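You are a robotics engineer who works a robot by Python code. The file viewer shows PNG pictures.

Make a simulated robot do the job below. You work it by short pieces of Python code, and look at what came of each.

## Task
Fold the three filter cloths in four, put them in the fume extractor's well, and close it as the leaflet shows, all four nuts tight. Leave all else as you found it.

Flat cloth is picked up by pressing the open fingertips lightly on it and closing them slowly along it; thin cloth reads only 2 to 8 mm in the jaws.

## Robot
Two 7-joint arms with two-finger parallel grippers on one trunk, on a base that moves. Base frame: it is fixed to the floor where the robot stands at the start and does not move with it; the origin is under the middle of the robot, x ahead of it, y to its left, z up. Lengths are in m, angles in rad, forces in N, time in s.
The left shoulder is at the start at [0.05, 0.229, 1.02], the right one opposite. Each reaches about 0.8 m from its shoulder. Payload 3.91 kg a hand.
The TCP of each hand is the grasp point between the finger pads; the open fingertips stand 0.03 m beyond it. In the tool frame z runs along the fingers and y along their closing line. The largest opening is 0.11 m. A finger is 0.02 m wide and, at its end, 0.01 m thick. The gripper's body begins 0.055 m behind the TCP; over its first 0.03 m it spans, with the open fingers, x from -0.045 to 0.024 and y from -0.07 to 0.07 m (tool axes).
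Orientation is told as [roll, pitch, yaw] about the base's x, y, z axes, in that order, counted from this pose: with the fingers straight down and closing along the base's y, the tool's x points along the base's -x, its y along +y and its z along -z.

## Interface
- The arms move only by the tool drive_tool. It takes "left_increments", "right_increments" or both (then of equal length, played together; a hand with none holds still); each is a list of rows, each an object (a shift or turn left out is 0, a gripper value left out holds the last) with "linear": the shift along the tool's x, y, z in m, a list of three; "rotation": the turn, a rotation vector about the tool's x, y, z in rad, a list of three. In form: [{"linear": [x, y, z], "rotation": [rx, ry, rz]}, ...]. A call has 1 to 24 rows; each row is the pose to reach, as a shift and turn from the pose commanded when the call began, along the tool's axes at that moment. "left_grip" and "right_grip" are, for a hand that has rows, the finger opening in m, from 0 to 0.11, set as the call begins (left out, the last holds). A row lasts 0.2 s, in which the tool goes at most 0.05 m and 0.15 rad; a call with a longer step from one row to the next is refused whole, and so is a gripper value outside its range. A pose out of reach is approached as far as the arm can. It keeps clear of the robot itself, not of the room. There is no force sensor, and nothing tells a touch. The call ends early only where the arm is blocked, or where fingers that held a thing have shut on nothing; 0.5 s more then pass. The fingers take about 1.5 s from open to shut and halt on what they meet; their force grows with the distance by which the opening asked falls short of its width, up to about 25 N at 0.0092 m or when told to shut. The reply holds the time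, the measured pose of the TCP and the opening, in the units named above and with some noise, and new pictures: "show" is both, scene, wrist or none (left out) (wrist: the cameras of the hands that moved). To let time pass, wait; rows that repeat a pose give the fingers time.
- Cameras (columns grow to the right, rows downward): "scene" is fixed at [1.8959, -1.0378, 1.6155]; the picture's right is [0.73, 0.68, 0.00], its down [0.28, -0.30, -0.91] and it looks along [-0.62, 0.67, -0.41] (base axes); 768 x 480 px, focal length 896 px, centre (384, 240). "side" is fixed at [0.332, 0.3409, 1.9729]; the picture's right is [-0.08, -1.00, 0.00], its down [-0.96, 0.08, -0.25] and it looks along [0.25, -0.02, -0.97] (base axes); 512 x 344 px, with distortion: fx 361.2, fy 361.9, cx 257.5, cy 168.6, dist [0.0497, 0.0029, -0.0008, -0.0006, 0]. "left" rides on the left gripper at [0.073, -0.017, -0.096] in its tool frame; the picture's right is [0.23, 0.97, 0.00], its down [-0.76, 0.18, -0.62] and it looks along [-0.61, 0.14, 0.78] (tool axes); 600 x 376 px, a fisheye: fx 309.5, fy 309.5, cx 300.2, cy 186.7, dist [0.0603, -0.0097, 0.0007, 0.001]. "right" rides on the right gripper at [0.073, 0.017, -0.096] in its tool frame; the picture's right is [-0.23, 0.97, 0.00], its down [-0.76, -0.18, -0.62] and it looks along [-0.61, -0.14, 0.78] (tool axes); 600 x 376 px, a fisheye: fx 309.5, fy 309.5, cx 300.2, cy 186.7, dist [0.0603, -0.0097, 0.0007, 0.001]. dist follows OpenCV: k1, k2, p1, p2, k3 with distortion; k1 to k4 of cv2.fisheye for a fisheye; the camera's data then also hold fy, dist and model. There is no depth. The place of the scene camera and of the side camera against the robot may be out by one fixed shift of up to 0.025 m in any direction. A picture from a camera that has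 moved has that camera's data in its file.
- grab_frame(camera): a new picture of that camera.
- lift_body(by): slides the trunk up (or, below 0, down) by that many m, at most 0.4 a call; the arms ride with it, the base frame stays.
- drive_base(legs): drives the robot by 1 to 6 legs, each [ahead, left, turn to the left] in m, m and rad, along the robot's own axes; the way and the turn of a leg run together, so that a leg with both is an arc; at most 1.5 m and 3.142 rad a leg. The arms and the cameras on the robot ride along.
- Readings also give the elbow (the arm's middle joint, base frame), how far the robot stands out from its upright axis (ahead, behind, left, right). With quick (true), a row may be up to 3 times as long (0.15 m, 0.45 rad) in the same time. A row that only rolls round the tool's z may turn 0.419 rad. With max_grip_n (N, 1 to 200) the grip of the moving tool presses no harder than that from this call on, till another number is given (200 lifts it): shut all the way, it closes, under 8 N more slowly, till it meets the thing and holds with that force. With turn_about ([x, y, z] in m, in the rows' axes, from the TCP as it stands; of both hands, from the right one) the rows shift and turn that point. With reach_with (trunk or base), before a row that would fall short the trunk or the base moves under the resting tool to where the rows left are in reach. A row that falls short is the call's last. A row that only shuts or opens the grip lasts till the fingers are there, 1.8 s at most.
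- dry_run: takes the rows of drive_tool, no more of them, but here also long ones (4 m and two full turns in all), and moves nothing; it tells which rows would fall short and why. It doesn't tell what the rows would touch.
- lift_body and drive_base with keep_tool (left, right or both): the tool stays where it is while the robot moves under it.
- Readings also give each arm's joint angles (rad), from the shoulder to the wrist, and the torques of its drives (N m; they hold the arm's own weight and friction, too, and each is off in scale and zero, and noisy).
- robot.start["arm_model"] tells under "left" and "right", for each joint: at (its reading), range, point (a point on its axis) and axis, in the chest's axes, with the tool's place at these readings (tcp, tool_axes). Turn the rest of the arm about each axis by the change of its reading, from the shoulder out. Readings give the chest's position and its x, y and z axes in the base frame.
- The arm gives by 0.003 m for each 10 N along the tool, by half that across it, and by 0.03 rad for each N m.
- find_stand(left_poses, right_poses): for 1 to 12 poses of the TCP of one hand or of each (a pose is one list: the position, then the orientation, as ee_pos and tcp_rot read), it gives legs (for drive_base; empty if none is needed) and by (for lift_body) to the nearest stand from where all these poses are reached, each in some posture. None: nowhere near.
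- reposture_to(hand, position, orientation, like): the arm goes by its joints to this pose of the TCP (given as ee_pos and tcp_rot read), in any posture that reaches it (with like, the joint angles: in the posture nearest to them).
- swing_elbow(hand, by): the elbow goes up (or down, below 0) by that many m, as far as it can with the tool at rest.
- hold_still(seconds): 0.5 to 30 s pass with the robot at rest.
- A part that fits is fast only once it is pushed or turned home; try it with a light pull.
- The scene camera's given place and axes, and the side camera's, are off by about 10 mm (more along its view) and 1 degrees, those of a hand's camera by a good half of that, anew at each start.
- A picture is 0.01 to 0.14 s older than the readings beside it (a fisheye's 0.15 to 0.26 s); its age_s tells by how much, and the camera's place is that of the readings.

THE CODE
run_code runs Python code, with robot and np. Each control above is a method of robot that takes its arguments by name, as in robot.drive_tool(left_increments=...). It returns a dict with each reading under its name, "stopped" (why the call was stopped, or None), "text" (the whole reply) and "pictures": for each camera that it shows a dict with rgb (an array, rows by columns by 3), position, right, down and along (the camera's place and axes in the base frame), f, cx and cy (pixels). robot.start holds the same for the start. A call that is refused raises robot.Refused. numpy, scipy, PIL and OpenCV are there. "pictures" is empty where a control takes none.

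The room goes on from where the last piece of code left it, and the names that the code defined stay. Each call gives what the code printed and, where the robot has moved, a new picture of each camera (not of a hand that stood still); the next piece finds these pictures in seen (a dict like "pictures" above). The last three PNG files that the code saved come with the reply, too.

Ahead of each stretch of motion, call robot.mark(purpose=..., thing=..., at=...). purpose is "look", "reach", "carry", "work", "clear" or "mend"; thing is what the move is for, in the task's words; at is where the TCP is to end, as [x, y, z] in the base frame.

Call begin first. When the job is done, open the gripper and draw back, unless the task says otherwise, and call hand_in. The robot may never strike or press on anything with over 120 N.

Request:
begin()

```text
The code runs in /workdir/runs/start0.
time: 0.0
left_ee_pos: [0.3458, 0.3966, 0.9552]
left_tcp_rot: [0.005, -0.005, 0.005]
left_gripper_width: 0.1101
left_joint angles: [0.026, 2.007, 0.122, 2.009, 2.021, -1.513, 0.452]
left_joint torques: [4.16, 10.59, 3.93, -1.59, -0.02, -0.04, -0.06]
left_elbow: [0.0661, 0.5089, 1.1531]
right_ee_pos: [0.4149, -0.0128, 0.9167]
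right_tcp_rot: [0.003, 0.007, 0.003]
right_gripper_width: 0.1101
right_joint angles: [1.662, 0.298, -1.403, 1.695, -1.452, 1.751, -1.73]
right_joint torques: [13.57, 0.32, 6.11, -0.27, 0.04, -0.03, -0.02]
right_elbow: [0.3499, -0.302, 1.05]
trunk travel left (down, up): [-0.24, 0.263]
robot x, y, heading: [-0.0002, -0.003, -0.001]
stands out: [0.46, 0.3, 0.58, 0.36]
chest position: [0.0, 0.0001, 1.0194]
chest axes: [[1.0, 0.0, 0.0], [0.0, 1.0, 0.0], [0.0, 0.0, 1.0]]
at 0 s; pictures: scene, right, left, side
```

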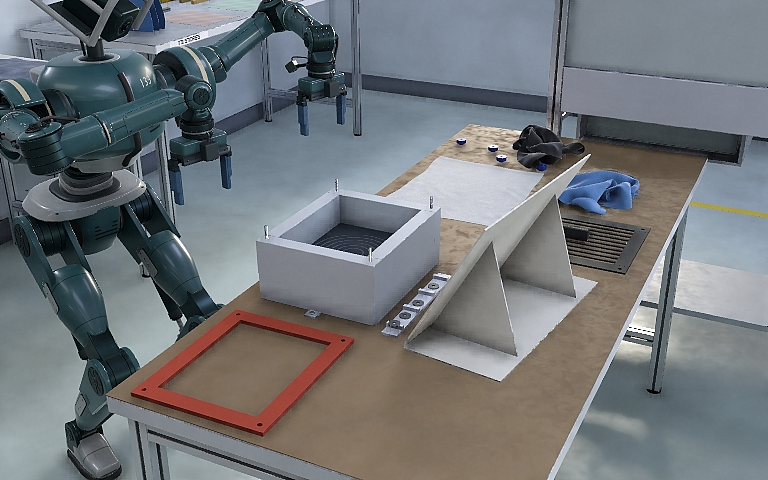

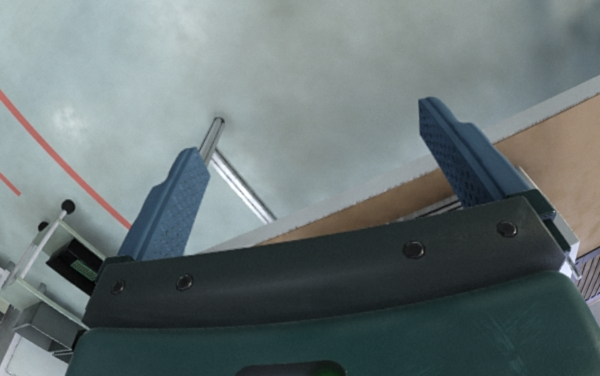

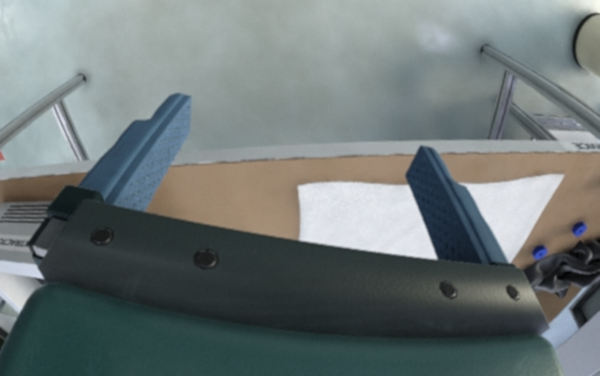

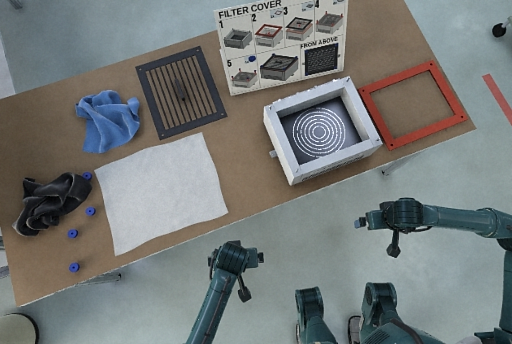

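```python
from PIL import Image
import cv2, os
print(os.getcwd())
print(robot.start.keys())
for k,v in robot.start['pictures'].items():
    print(k,{a:(b if a!='rgb' else b.shape) for a,b in v.items()})
print(robot.start['arm_model'])
def crop(p,box,s,name):
    im=Image.fromarray(p['rgb'] if isinstance(p,dict) else p).crop(box)
    im=im.resize((int(im.width*s),int(im.height*s)),Image.LANCZOS); im.save(name)
P=robot.start['pictures']
crop(P['side'],(200,0,370,110),7,'a.png')
crop(P['side'],(0,0,512,344),2.5,'b.png')
crop(P['scene'],(100,100,740,470),2.2,'c.png')
```

```text
/workdir/runs/start0
dict_keys(['stopped', 'text', 'time', 'left_ee_pos', 'left_tcp_rot', 'left_gripper_width', 'left_joint angles', 'left_joint torques', 'left_elbow', 'right_ee_pos', 'right_tcp_rot', 'right_gripper_width', 'right_joint angles', 'right_joint torques', 'right_elbow', 'trunk travel left (down, up)', 'robot x, y, heading', 'stands out', 'chest position', 'chest axes', 'pictures', 'arm_model'])
scene {'position': array([ 1.8959, -1.0378,  1.6155]), 'right': array([0.7335, 0.6797, 0.    ]), 'down': array([ 0.2819, -0.3043, -0.9099]), 'along': array([-0.6185,  0.6674, -0.4148]), 'f': 895.7, 'cx': 384.0, 'cy': 240.0, 'age_s': 0.101, 'rgb': (480, 768, 3)}
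right {'position': array([0.343 , 0.0024, 1.0126]), 'right': array([0.2235, 0.9748, 0.0021]), 'down': array([ 0.7665, -0.1771,  0.6173]), 'along': array([ 0.6021, -0.1364, -0.7867]), 'f': 309.5, 'cx': 300.2, 'cy': 186.7, 'fy': 309.5, 'dist': array([ 0.0603, -0.0097,  0.0007,  0.001 ]), 'model': 'fisheye', 'age_s': 0.222, 'rgb': (376, 600, 3)}
left {'position': array([0.2725, 0.3789, 1.0504]), 'right': array([-0.2337,  0.9723,  0.0039]), 'down': array([0.7576, 0.1796, 0.6275]), 'along': array([ 0.6094,  0.1496, -0.7786]), 'f': 309.5, 'cx': 300.2, 'cy': 186.7, 'fy': 309.5, 'dist': array([ 0.0603, -0.0097,  0.0007,  0.001 ]), 'model': 'fisheye', 'age_s': 0.216, 'rgb': (376, 600, 3)}
side {'position': array([0.332 , 0.3409, 1.9729]), 'right': array([-0.0849, -0.9964,  0.    ]), 'down': array([-0.9641,  0.0821, -0.2526]), 'along': array([ 0.2517, -0.0214, -0.9676]), 'f': 361.2, 'cx': 257.5, 'cy': 168.6, 'fy': 361.9, 'dist': array([ 0.0497,  0.0029, -0.0008, -0.0006,  0.    ]), 'model': 'radial', 'age_s': 0.119, 'rgb': (344, 512, 3)}
{'left': {'at': [0.02618, 2.00678, 0.122, 2.00887, 2.02074, -1.5132, 0.45291], 'range': [[-1.15192, 2.96706], [-0.40143, 2.56563], [-2.56563, 2.56563], [0.03491, 2.51327], [-2.86234, 2.86234], [-2.00713, 2.00713], [-3.00197, 3.00197]], 'point': [[0.05, 0.1646, 0.0], [0.05, 0.229, 0.0], [0.049, 0.3133, 0.0393], [0.0664, 0.509, 0.1336], [0.161, 0.4836, 0.1371], [0.3447, 0.3956, 0.1257], [0.345, 0.3959, 0.0707]], 'axis': [[0.0, -1.0, 0.0], [0.9997, 0.0, 0.0262], [0.0111, -0.9064, -0.4222], [0.1452, 0.4192, -0.8962], [-0.9006, 0.4311, 0.0557], [-0.4321, -0.9018, -0.0066], [-0.0045, -0.0051, 1.0]], 'slides': [False, False, False, False, False, False, False], 'tcp': [0.3456, 0.3966, -0.0643], 'tool_axes': [[-1.0, -0.006, -0.0045], [-0.0061, 1.0, 0.0051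], [0.0045, 0.0051, -1.0]]}, 'right': {'at': [1.66155, 0.29915, -1.40272, 1.69524, -1.45124, 1.74987, -1.73032], 'range': [[-1.15192, 2.96706], [-0.40143, 2.56563], [-2.56563, 2.56563], [0.03491, 2.51327], [-2.86234, 2.86234], [-2.00713, 2.00713], [-3.00197, 3.00197]], 'point': [[0.05, -0.1646, 0.0], [0.05, -0.229, 0.0], [0.1385, -0.2564, 0.0081], [0.3505, -0.3015, 0.0307], [0.3848, -0.2118, 0.0503], [0.4163, -0.0136, 0.0871], [0.4159, -0.0134, 0.0321]], 'axis': [[0.0, -1.0, 0.0], [0.0907, 0.0, -0.9959], [0.9516, -0.2948, 0.0867], [-0.1385, -0.1599, 0.9774], [0.1541, 0.9714, 0.1807], [-0.9878, 0.1553, 0.0074], [-0.0069, 0.0038, -1.0]], 'slides': [False, False, False, False, False, False, False], 'tcp': [0.415, -0.0129, -0.1029], 'tool_axes': [[-1.0, -0.0036, 0.0069], [-0.0036, 1.0, 0.0038], [-0.0069, 0.0038, -1.0]]}}
at 0 s; pictures: a.png, b.png, c.png
```

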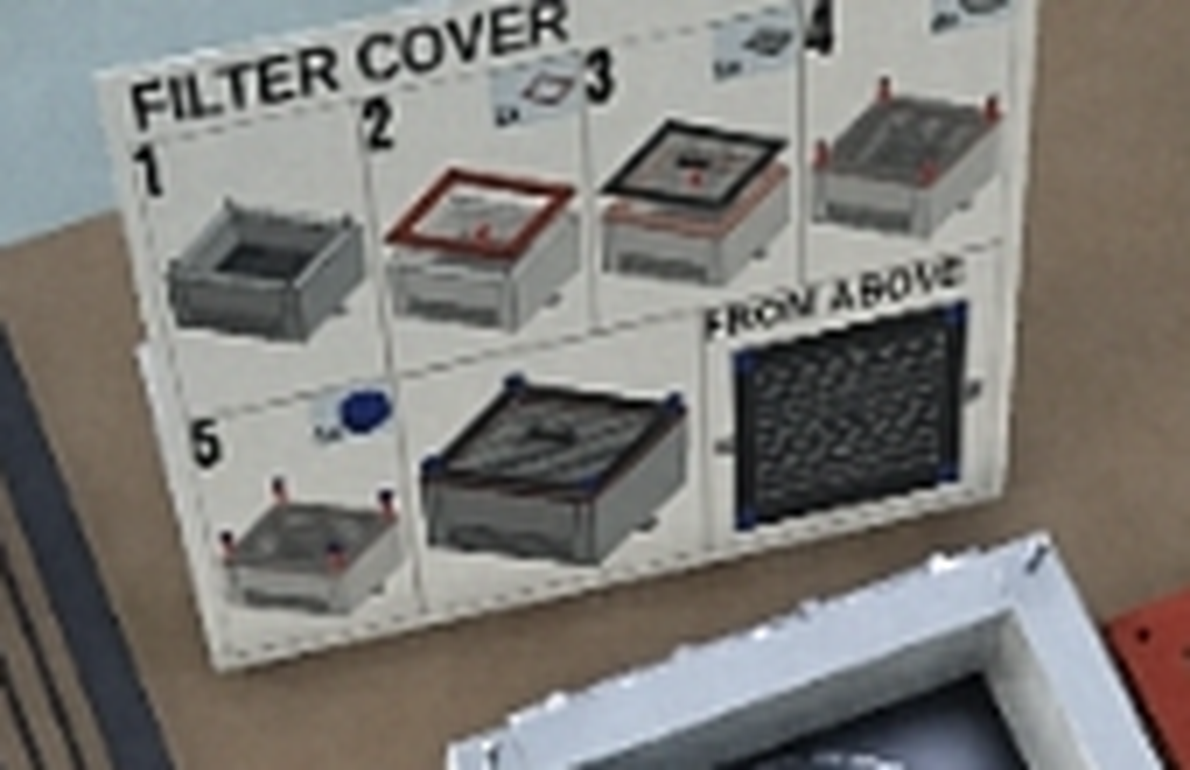

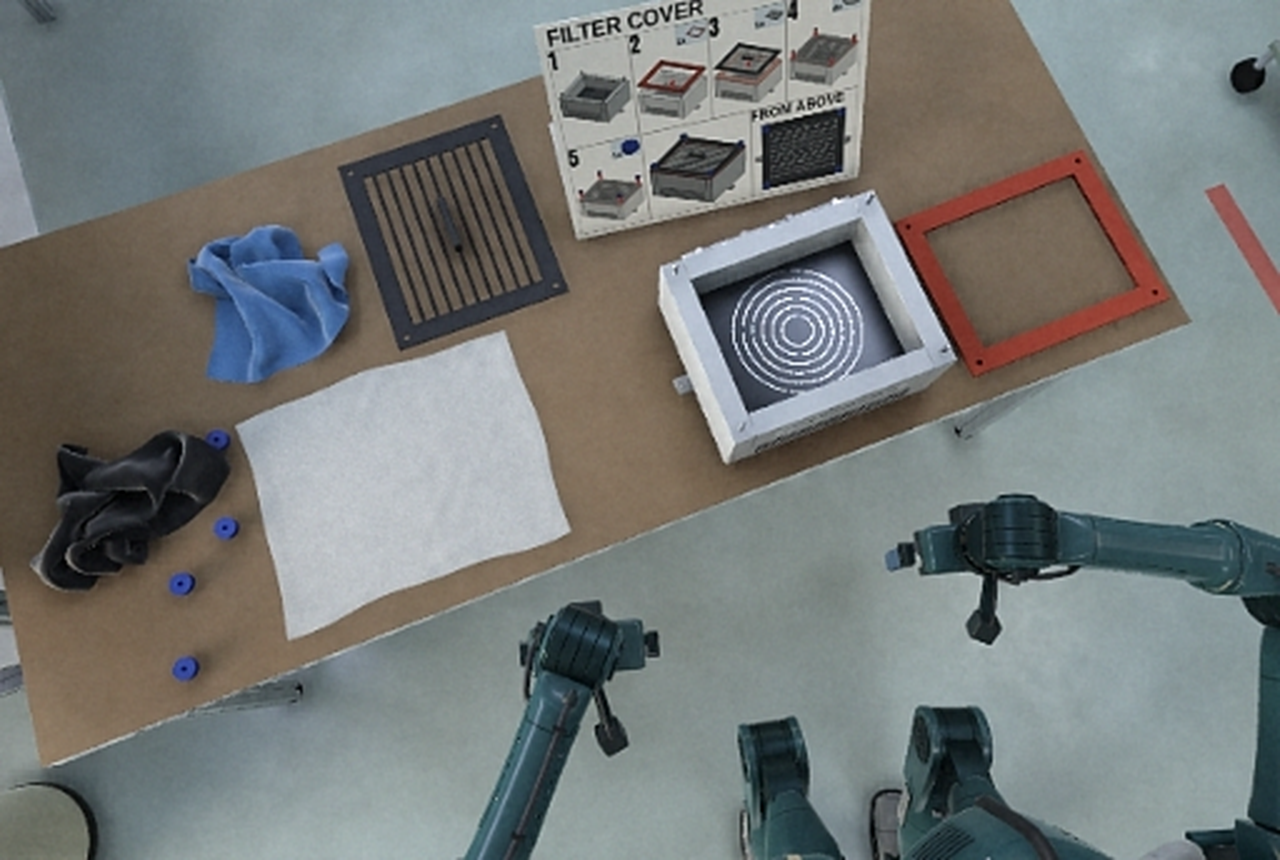

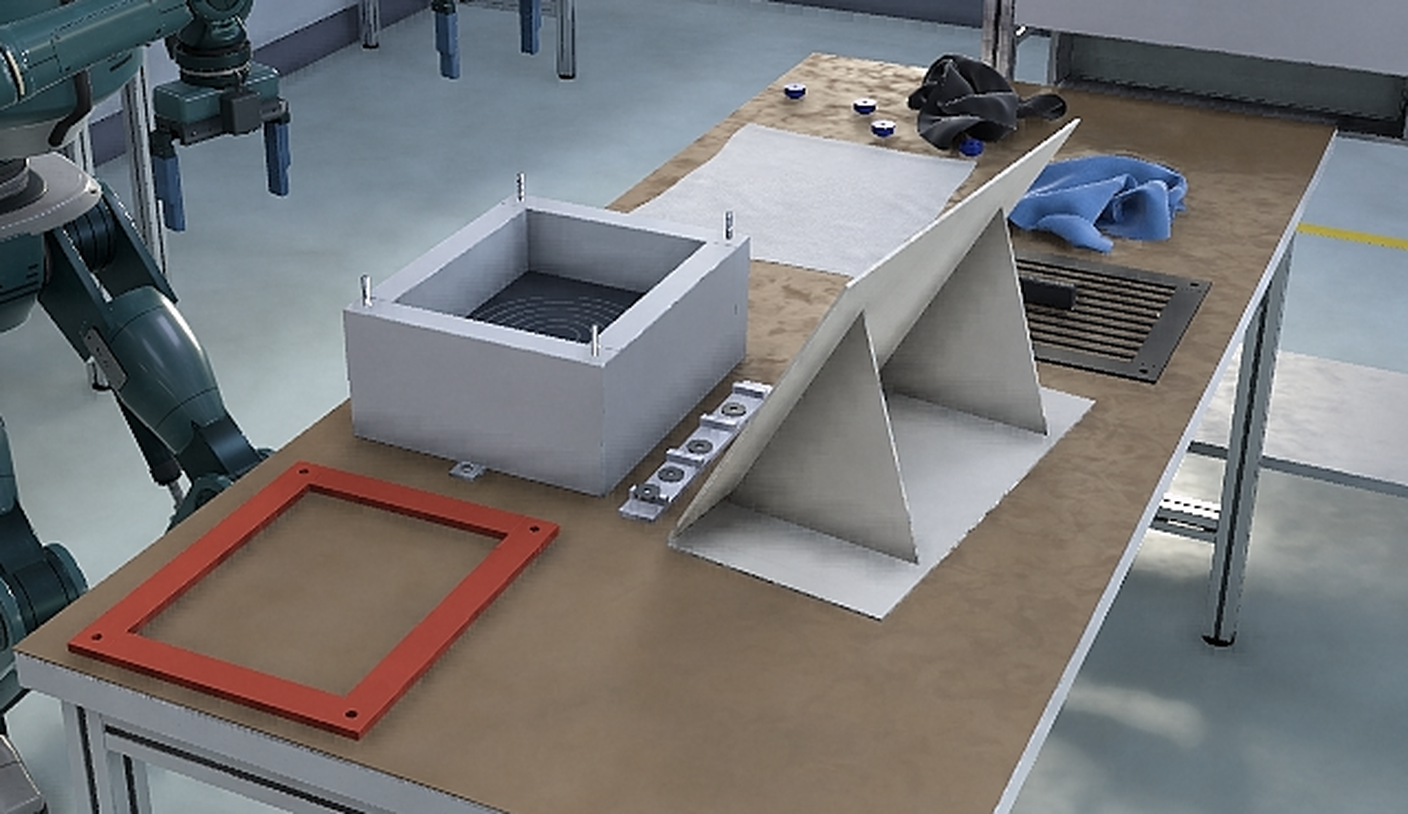

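```python
def avg(cam,n=8):
    ps=[robot.grab_frame(camera=cam) for i in range(n)]
    ps=[p['pictures'][cam] for p in ps]
    q=dict(ps[-1]); q['rgb']=np.mean([p['rgb'].astype(float) for p in ps],0).round().astype(np.uint8)
    return q
S0=avg('side',12); C0=avg('scene',12)
crop(S0,(205,0,360,100),8,'a.png')
crop(C0,(360,230,480,350),8,'b.png')
crop(C0,(430,110,660,280),6,'c.png')
```

```text
at 0 s; pictures: a.png, b.png, c.png
```

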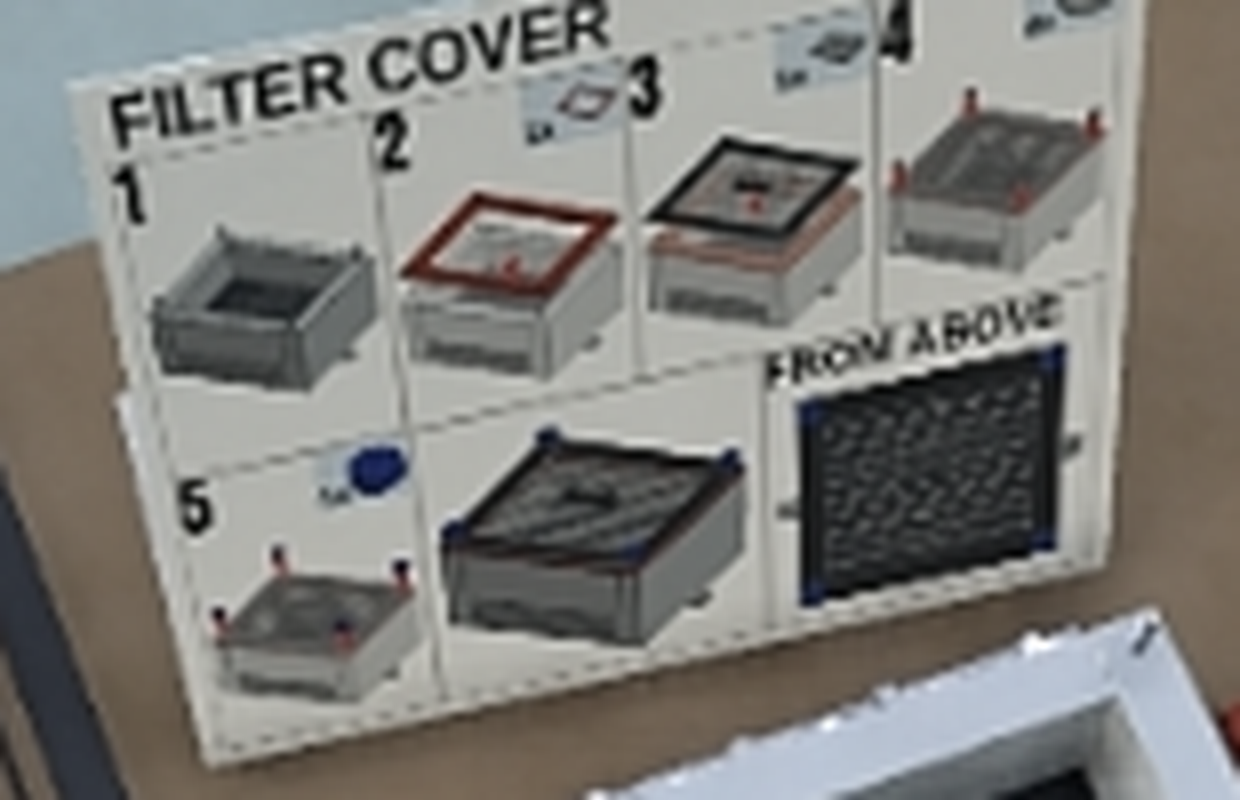

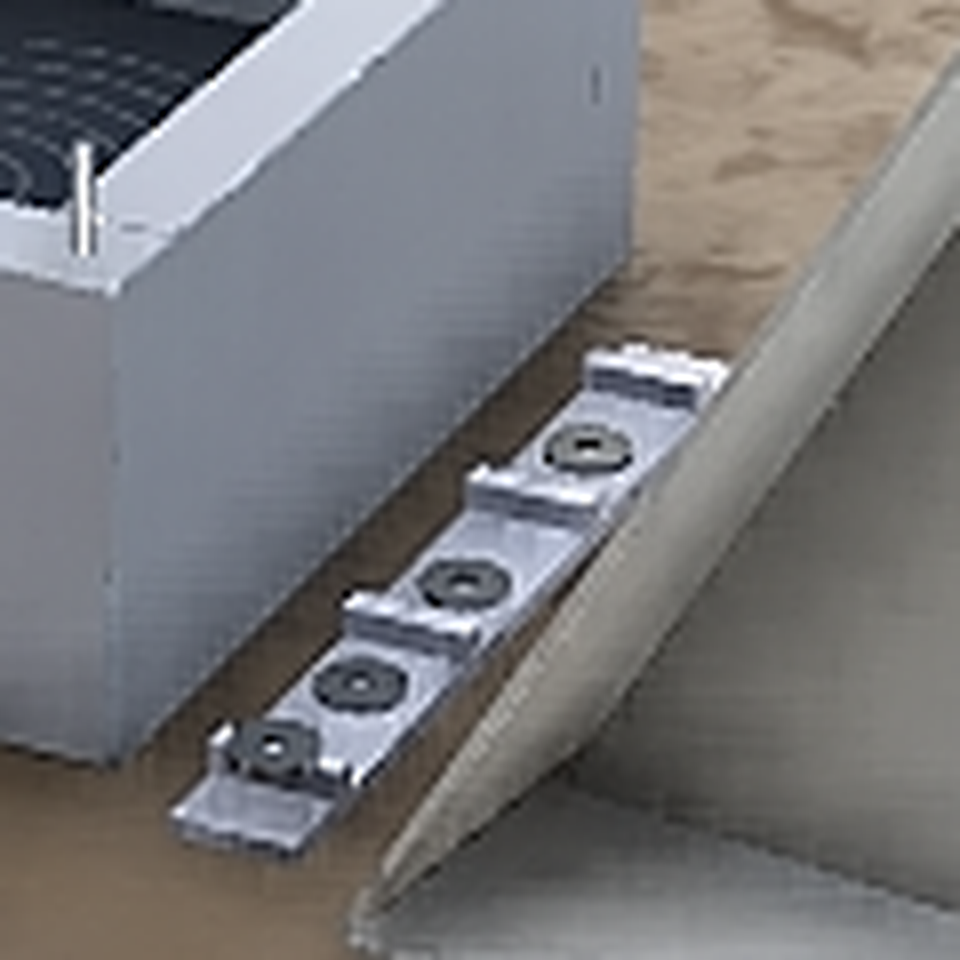

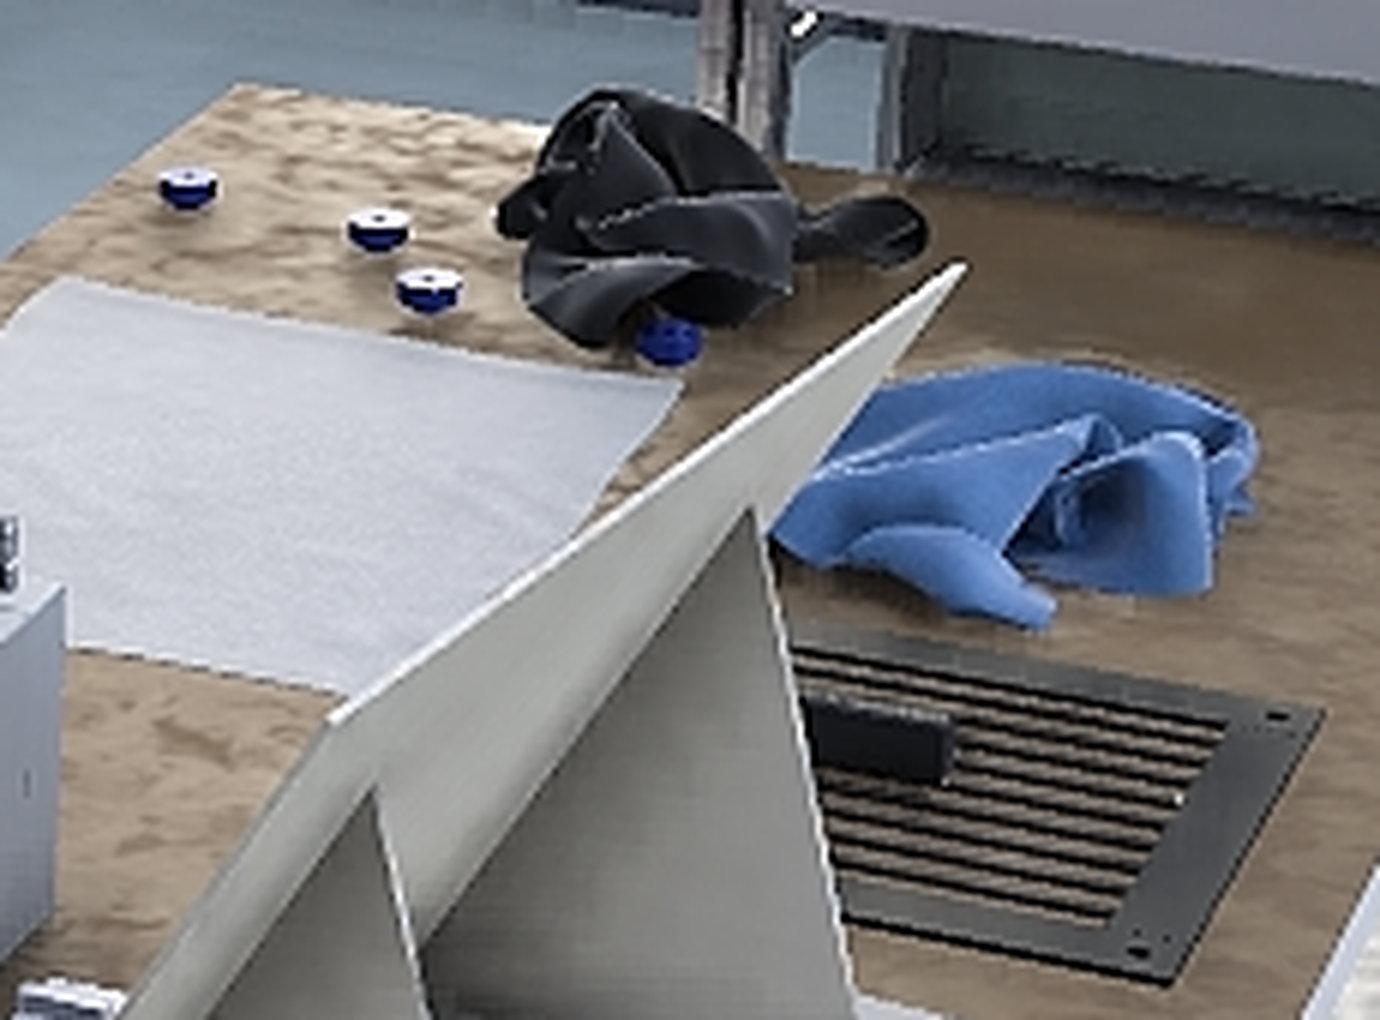

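```python
from scipy.spatial.transform import Rotation as Rot
from scipy.optimize import least_squares
np.set_printoptions(precision=4,suppress=True,linewidth=150)
def camR(p): 
    R=np.array([p['right'],p['down'],p['along']]).T
    U,_,Vt=np.linalg.svd(R); return U@Vt
def K(p): return np.array([[p['f'],0,p['cx']],[0,p.get('fy',p['f']),p['cy']],[0,0,1.]])
def ray(p,uv):
    uv=np.array(uv,float).reshape(-1,1,2)
    m=p.get('model')
    if m=='fisheye': n=cv2.fisheye.undistortPoints(uv,K(p),np.array(p['dist'],float))
    elif m=='radial': n=cv2.undistortPoints(uv,K(p),np.array(p['dist'],float))
    else: n=cv2.undistortPoints(uv,K(p),np.zeros(5))
    n=n.reshape(-1,2); d=np.c_[n,np.ones(len(n))]@camR(p).T
    d/=np.linalg.norm(d,axis=1)[:,None]
    return d[0] if len(d)==1 else d
def proj(p,X):
    X=np.array(X,float).reshape(-1,3); c=(X-p['position'])@camR(p)
    m=p.get('model')
    if m=='fisheye':
        r=np.hypot(c[:,0],c[:,1])+1e-12; th=np.arctan2(r,c[:,2]); k=p['dist']
        td=th*(1+k[0]*th**2+k[1]*th**4+k[2]*th**6+k[3]*th**8)
        x=c[:,0]/r*td; y=c[:,1]/r*td
    else:
        x=c[:,0]/c[:,2]; y=c[:,1]/c[:,2]
        if m=='radial':
            k1,k2,p1,p2,k3=p['dist']; r2=x*x+y*y; g=1+k1*r2+k2*r2**2+k3*r2**3
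            x,y=x*g+2*p1*x*y+p2*(r2+2*x*x), y*g+p1*(r2+2*y*y)+2*p2*x*y
    u=np.c_[p['f']*x+p['cx'],p.get('fy',p['f'])*y+p['cy']]
    return u[0] if len(u)==1 else u
def onz(p,uv,z):
    d=np.atleast_2d(ray(p,uv)); t=(z-p['position'][2])/d[:,2]
    X=p['position']+d*t[:,None]
    return X[0] if len(X)==1 else X
def tri(obs):
    A=np.zeros((3,3)); b=np.zeros(3)
    for p,uv in obs:
        d=ray(p,uv); M=np.eye(3)-np.outer(d,d); A+=M; b+=M@p['position']
    X=np.linalg.solve(A,b)
    return X,[float(np.round(np.linalg.norm(np.cross(X-p['position'],ray(p,uv))),4)) for p,uv in obs]
from PIL import ImageDraw
def gcrop(p,box,s,name,step=10,pts=None,gamma=1.0):
    a=p['rgb'] if isinstance(p,dict) else p
    if gamma!=1: a=(255*(a/255.)**gamma).astype(np.uint8)
    im=Image.fromarray(a).crop(box)
    im=im.resize((int(im.width*s),int(im.height*s)),Image.BICUBIC)
    d=ImageDraw.Draw(im)
    for x in range((box[0]+step-1)//step*step,box[2],step):
        X=(x-box[0]+.5)*s; d.line([X,0,X,8],fill=(255,255,0)); d.text((X+2,8),str(x),fill=(255,255,0))
    for y in range((box[1]+step-1)//step*step,box[3],step):
        Y=(y-box[1]+.5)*s; d.line([0,Y,8,Y],fill=(255,255,0)); d.text((10,Y-5),str(y),fill=(255,255,0))
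    if pts is not None:
        for u in np.atleast_2d(pts):
            X=(u[0]-box[0]+.5)*s;Y=(u[1]-box[1]+.5)*s
            d.line([X-5,Y,X+5,Y],fill=(0,255,0)); d.line([X,Y-5,X,Y+5],fill=(0,255,0))
    im.save(name)
gcrop(S0,(250,50,490,200),6,'a.png')
gcrop(C0,(240,170,460,345),6,'b.png')
gcrop(C0,(95,295,365,445),5,'c.png')
```

```text
at 0 s; pictures: a.png, b.png, c.png
```

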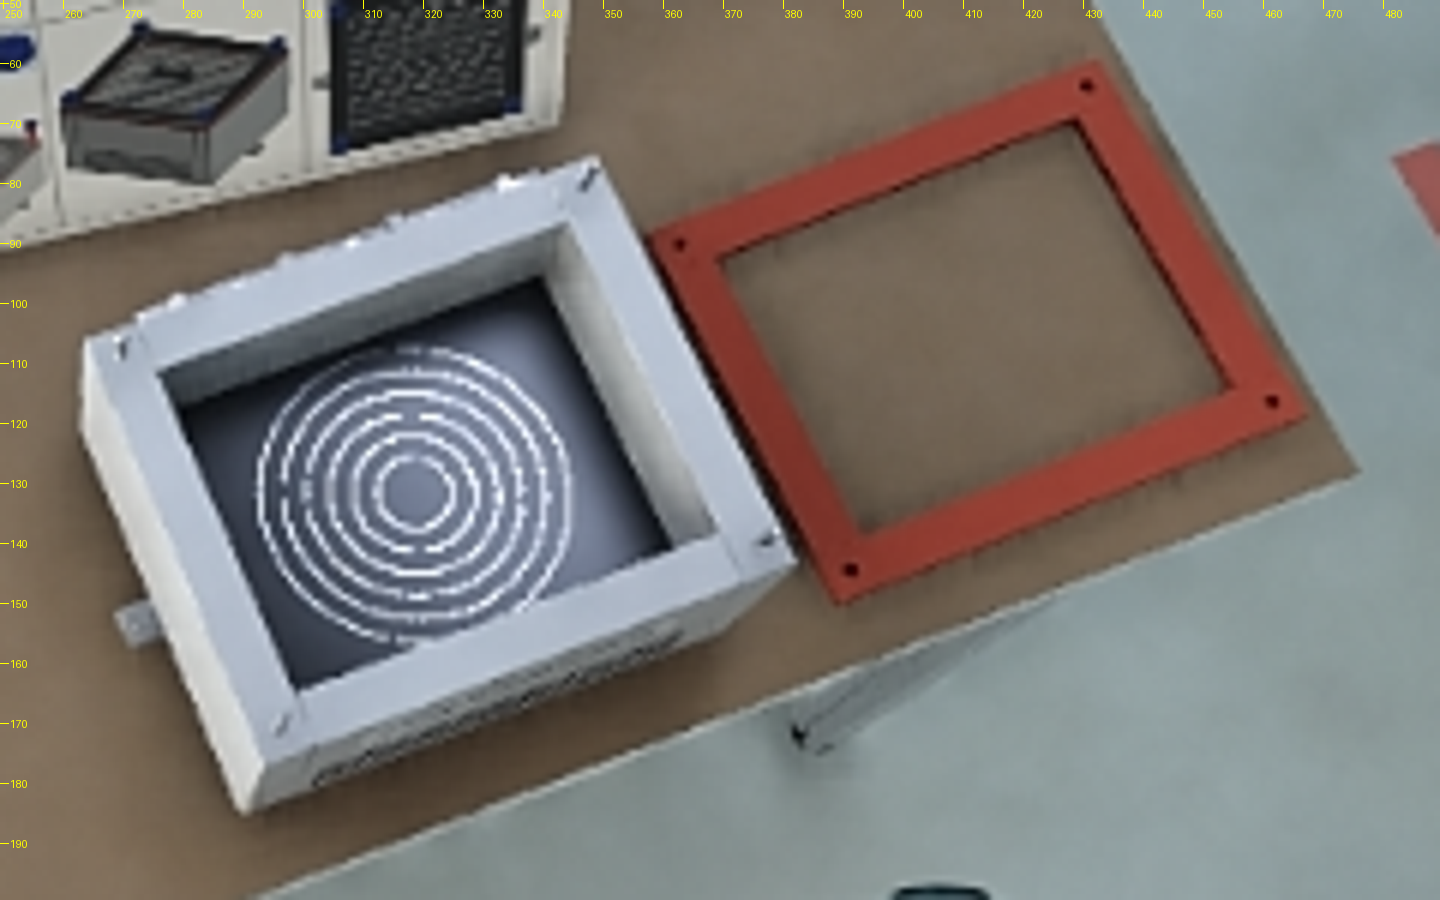

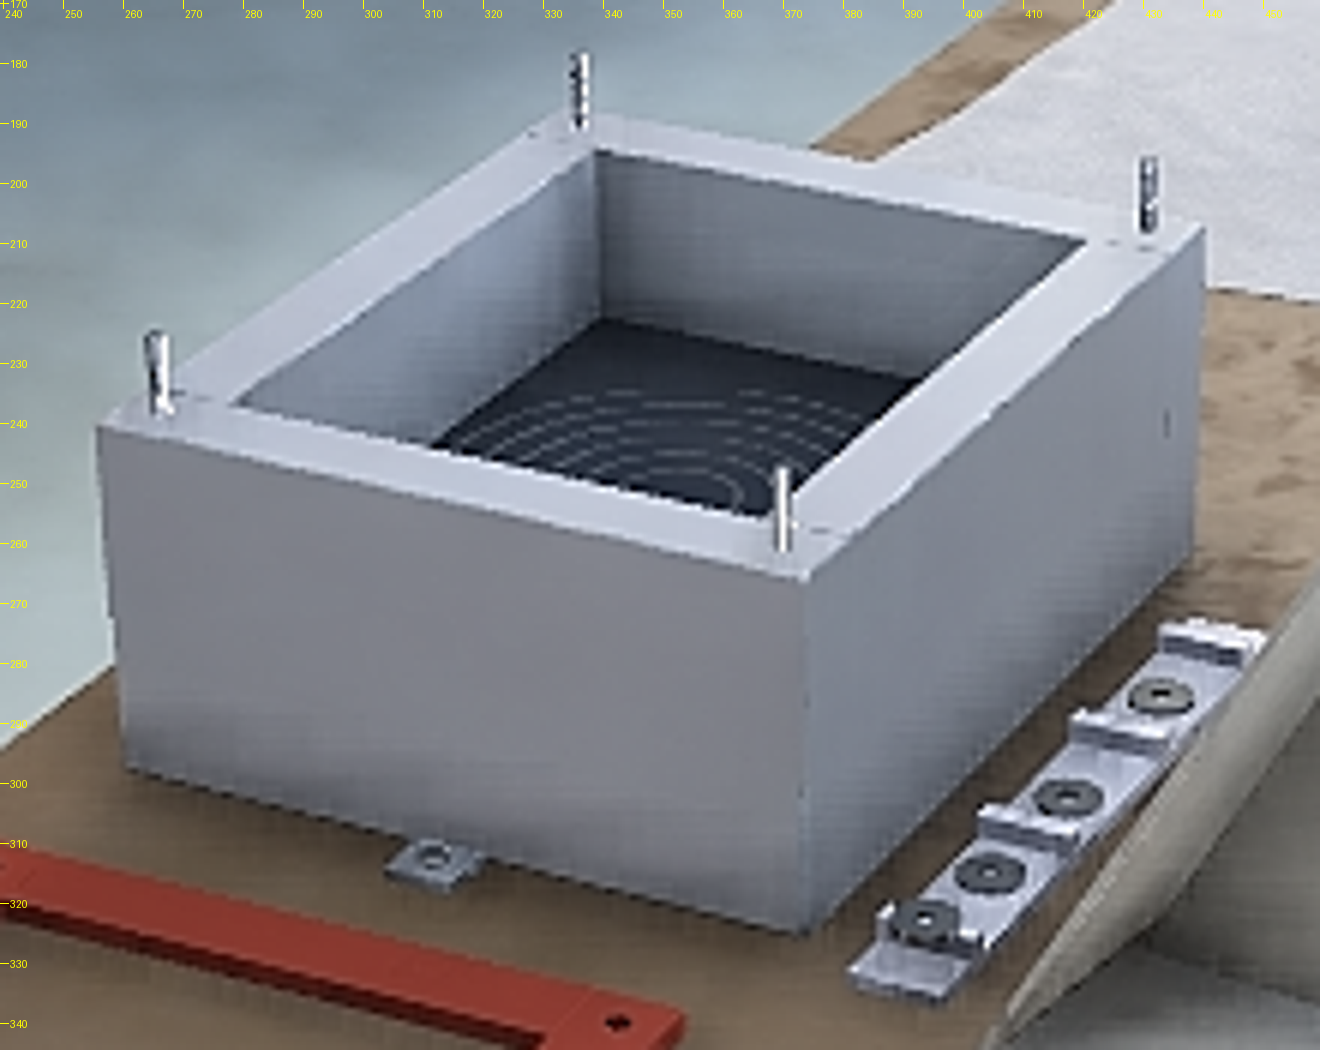

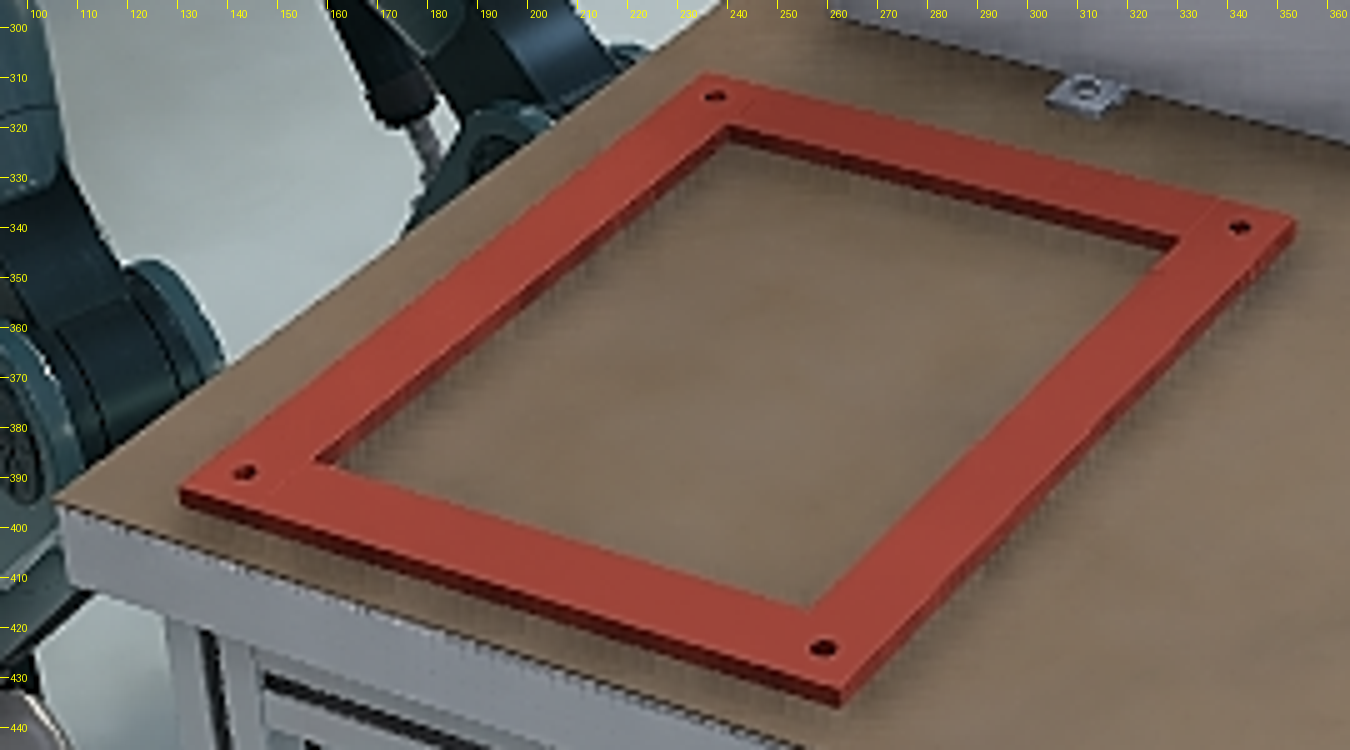

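```python
def px(box,s,X,Y): return (box[0]+X/s-.5, box[1]+Y/s-.5)
a=lambda X,Y:px((250,50),6,X,Y); b=lambda X,Y:px((240,170),6,X,Y); c=lambda X,Y:px((95,295),5,X,Y)
pairs={
'g_hole_NL':(a(851,570),c(715,96)),
'g_hole_FL':(a(680,244),c(1240,227)),
'g_hole_FR':(a(1087,86),c(823,648)),
'g_hole_NR':(a(1272,401),c(245,472)),
'table_NR':(a(1361,471),c(52,498)),
'box_top_NR':(a(798,562),b(97,425)),
'box_top_FR':(a(597,155),b(808,577)),
'box_top_FL':(a(84,340),b(1206,226)),
'box_in_NL':(a(296,691),b(594,150)),
'box_in_FL':(a(159,373),b(1088,241)),
'box_in_NR':(a(719,533),b(236,403)),
'tab':(a(135,622),None),
'nut1':((74.3,267.3),px((430,110),6,188,178)),
'nut2':((72.6,233.3),px((430,110),6,379,218)),
'nut3':((90.3,211),px((430,110),6,430,277)),
'nut4':((87,175.7),px((430,110),6,669,328)),
'grilleFR_hole':((196.8,50.5),px((430,110),6,1139,951)),
'grilleFL_hole':((140,69.3),px((430,110),6,1277,716)),
'clothFL':((94.2,170.3),px((430,110),6,686,381)),
'clothNL':((115,255.5),px((430,110),6,70,278)),
}
T={}
for k,(u,v) in pairs.items():
    if v is None: continue
    T[k],e=tri([(S0,u),(C0,v)]); print(k,T[k],e)
gcrop(S0,(0,30,250,320),4.5,'a.png')
gcrop(robot.start['pictures']['left'],(0,0,600,376),2.4,'b.png',step=20)
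```

```text
g_hole_NL [ 0.6877 -0.1454  0.7906] [0.004, 0.004]
g_hole_FL [ 0.8991 -0.0797  0.7897] [0.0058, 0.0058]
g_hole_FR [ 0.9791 -0.3383  0.7863] [0.0048, 0.0048]
g_hole_NR [ 0.768  -0.4036  0.7868] [0.003, 0.003]
table_NR [ 0.7236 -0.4488  0.7788] [0.0028, 0.0028]
box_top_NR [ 0.6597 -0.07    0.9084] [0.0048, 0.0048]
box_top_FR [0.9    0.0002 0.9082] [0.0074, 0.0074]
box_top_FL [0.817  0.2863 0.9104] [0.0079, 0.0079]
box_in_NL [0.6135 0.1951 0.9118] [0.0057, 0.0057]
box_in_FL [0.7951 0.2489 0.9103] [0.0084, 0.0084]
box_in_NR [ 0.6796 -0.0311  0.9091] [0.0063, 0.0063]
nut1 [0.3787 0.9092 0.8087] [0.0106, 0.0106]
nut2 [0.4831 0.9201 0.8089] [0.0113, 0.0113]
nut3 [0.5493 0.869  0.8083] [0.0116, 0.0116]
nut4 [0.6679 0.884  0.8078] [0.0121, 0.0121]
grilleFR_hole [1.1159 0.5061 0.7883] [0.0112, 0.0112]
grilleFL_hole [1.0555 0.7145 0.7902] [0.0124, 0.0124]
clothFL [0.6888 0.868  0.7925] [0.0121, 0.0121]
clothNL [0.4027 0.7926 0.7943] [0.0101, 0.0101]
at 0 s; pictures: a.png, b.png
```

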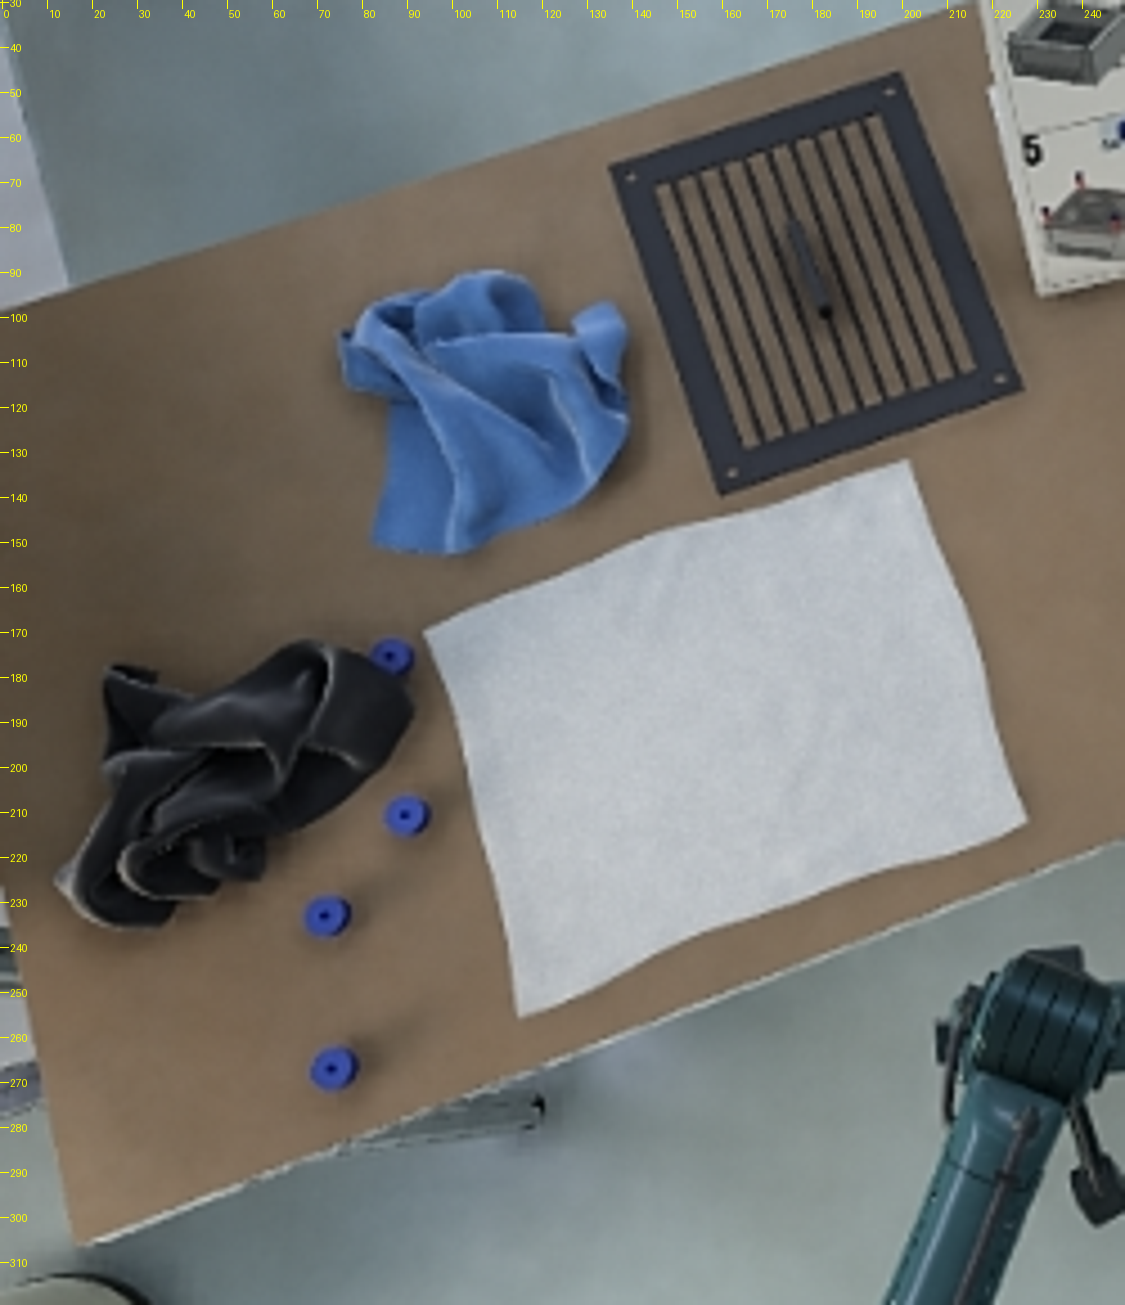

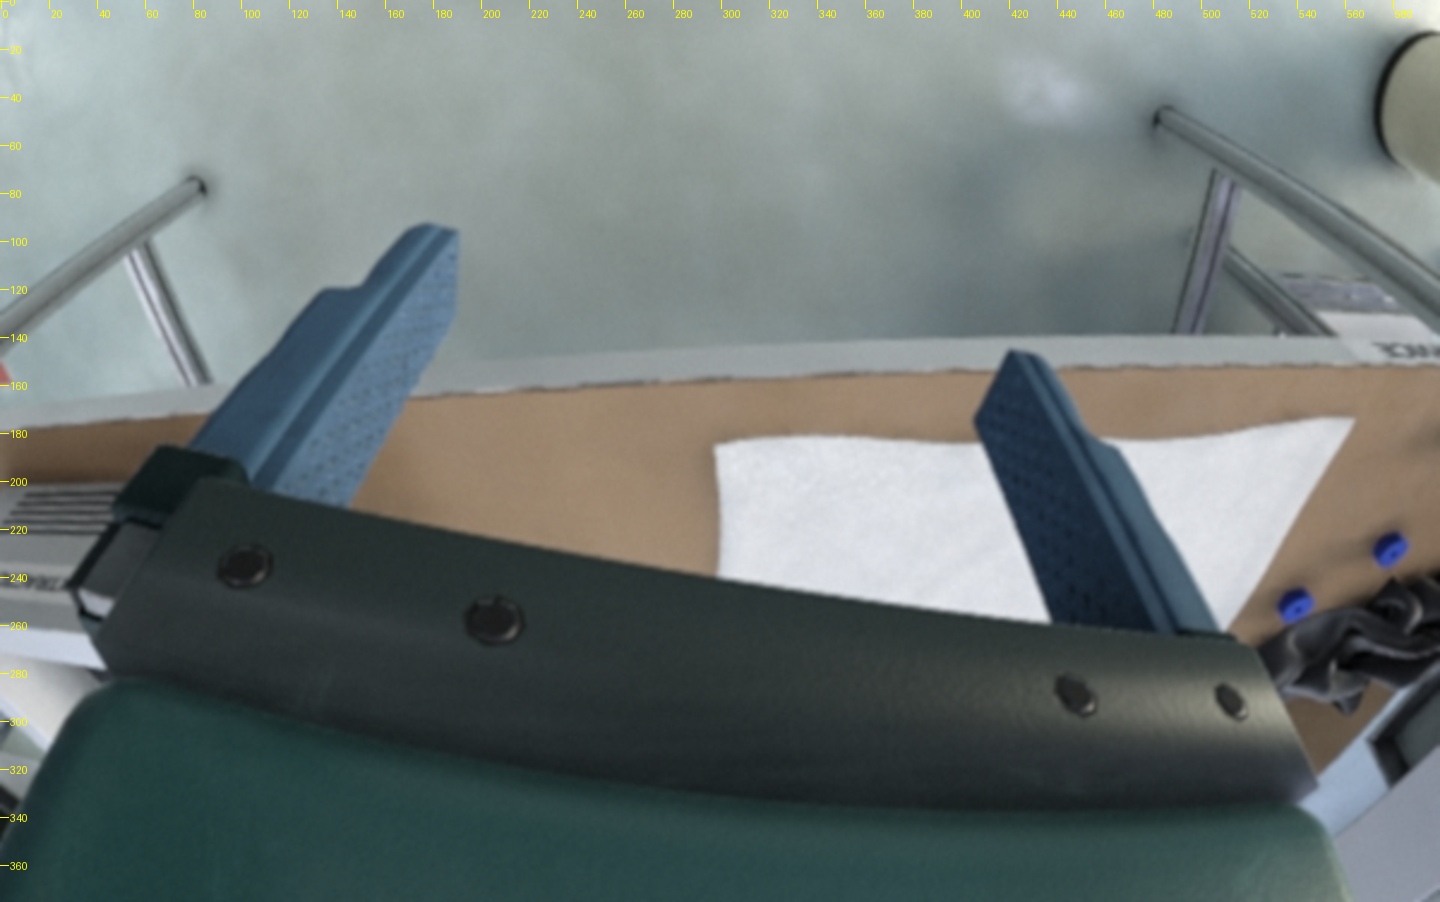

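```python
R0=np.diag([-1.,1,-1])
def rpy2R(r): return Rot.from_euler('xyz',r).as_matrix()@R0
def R2rpy(R): return Rot.from_matrix(R@R0.T).as_euler('xyz')
def pose(r,h): return np.array(r[h+'_ee_pos'],float), rpy2R(r[h+'_tcp_rot'])
st=robot.start
L0=avg('left',6); Rr0=avg('right',6)
def tips(r,h,w=None):
    p,R=pose(r,h); w=r[h+'_gripper_width'] if w is None else w
    return np.array([p+R@np.array([x,s*(w/2+t),0.03]) for s in(-1,1) for x in(.01,-.01) for t in (0,.01)])
gcrop(L0,(100,70,500,270),3.6,'a.png',step=20,pts=proj(L0,tips(st,'left')))
gcrop(Rr0,(100,70,500,270),3.6,'b.png',step=20,pts=proj(Rr0,tips(st,'right')))
gcrop(C0,(150,40,370,220),6,'c.png',pts=proj(C0,np.r_[tips(st,'left'),tips(st,'right')]))
r=robot.grab_frame(camera='left'); print(r.keys()); print(r['text'])
for h,p in (('left',L0),('right',Rr0)):
    t,R=pose(st,h); print(R.T@(p['position']-t)); print((R.T@camR(p)).T)
```

```text
dict_keys(['stopped', 'text', 'taken', 'pictures'])
taken
[ 0.0729 -0.0169 -0.0957]
[[ 0.2288  0.9735 -0.0002]
 [-0.7616  0.1789 -0.6228]
 [-0.6063  0.1426  0.7824]]
[ 0.0725  0.0157 -0.0953]
[[-0.2264  0.974  -0.0008]
 [-0.7616 -0.1775 -0.6232]
 [-0.6072 -0.1405  0.7821]]
at 0 s; pictures: a.png, b.png, c.png
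```

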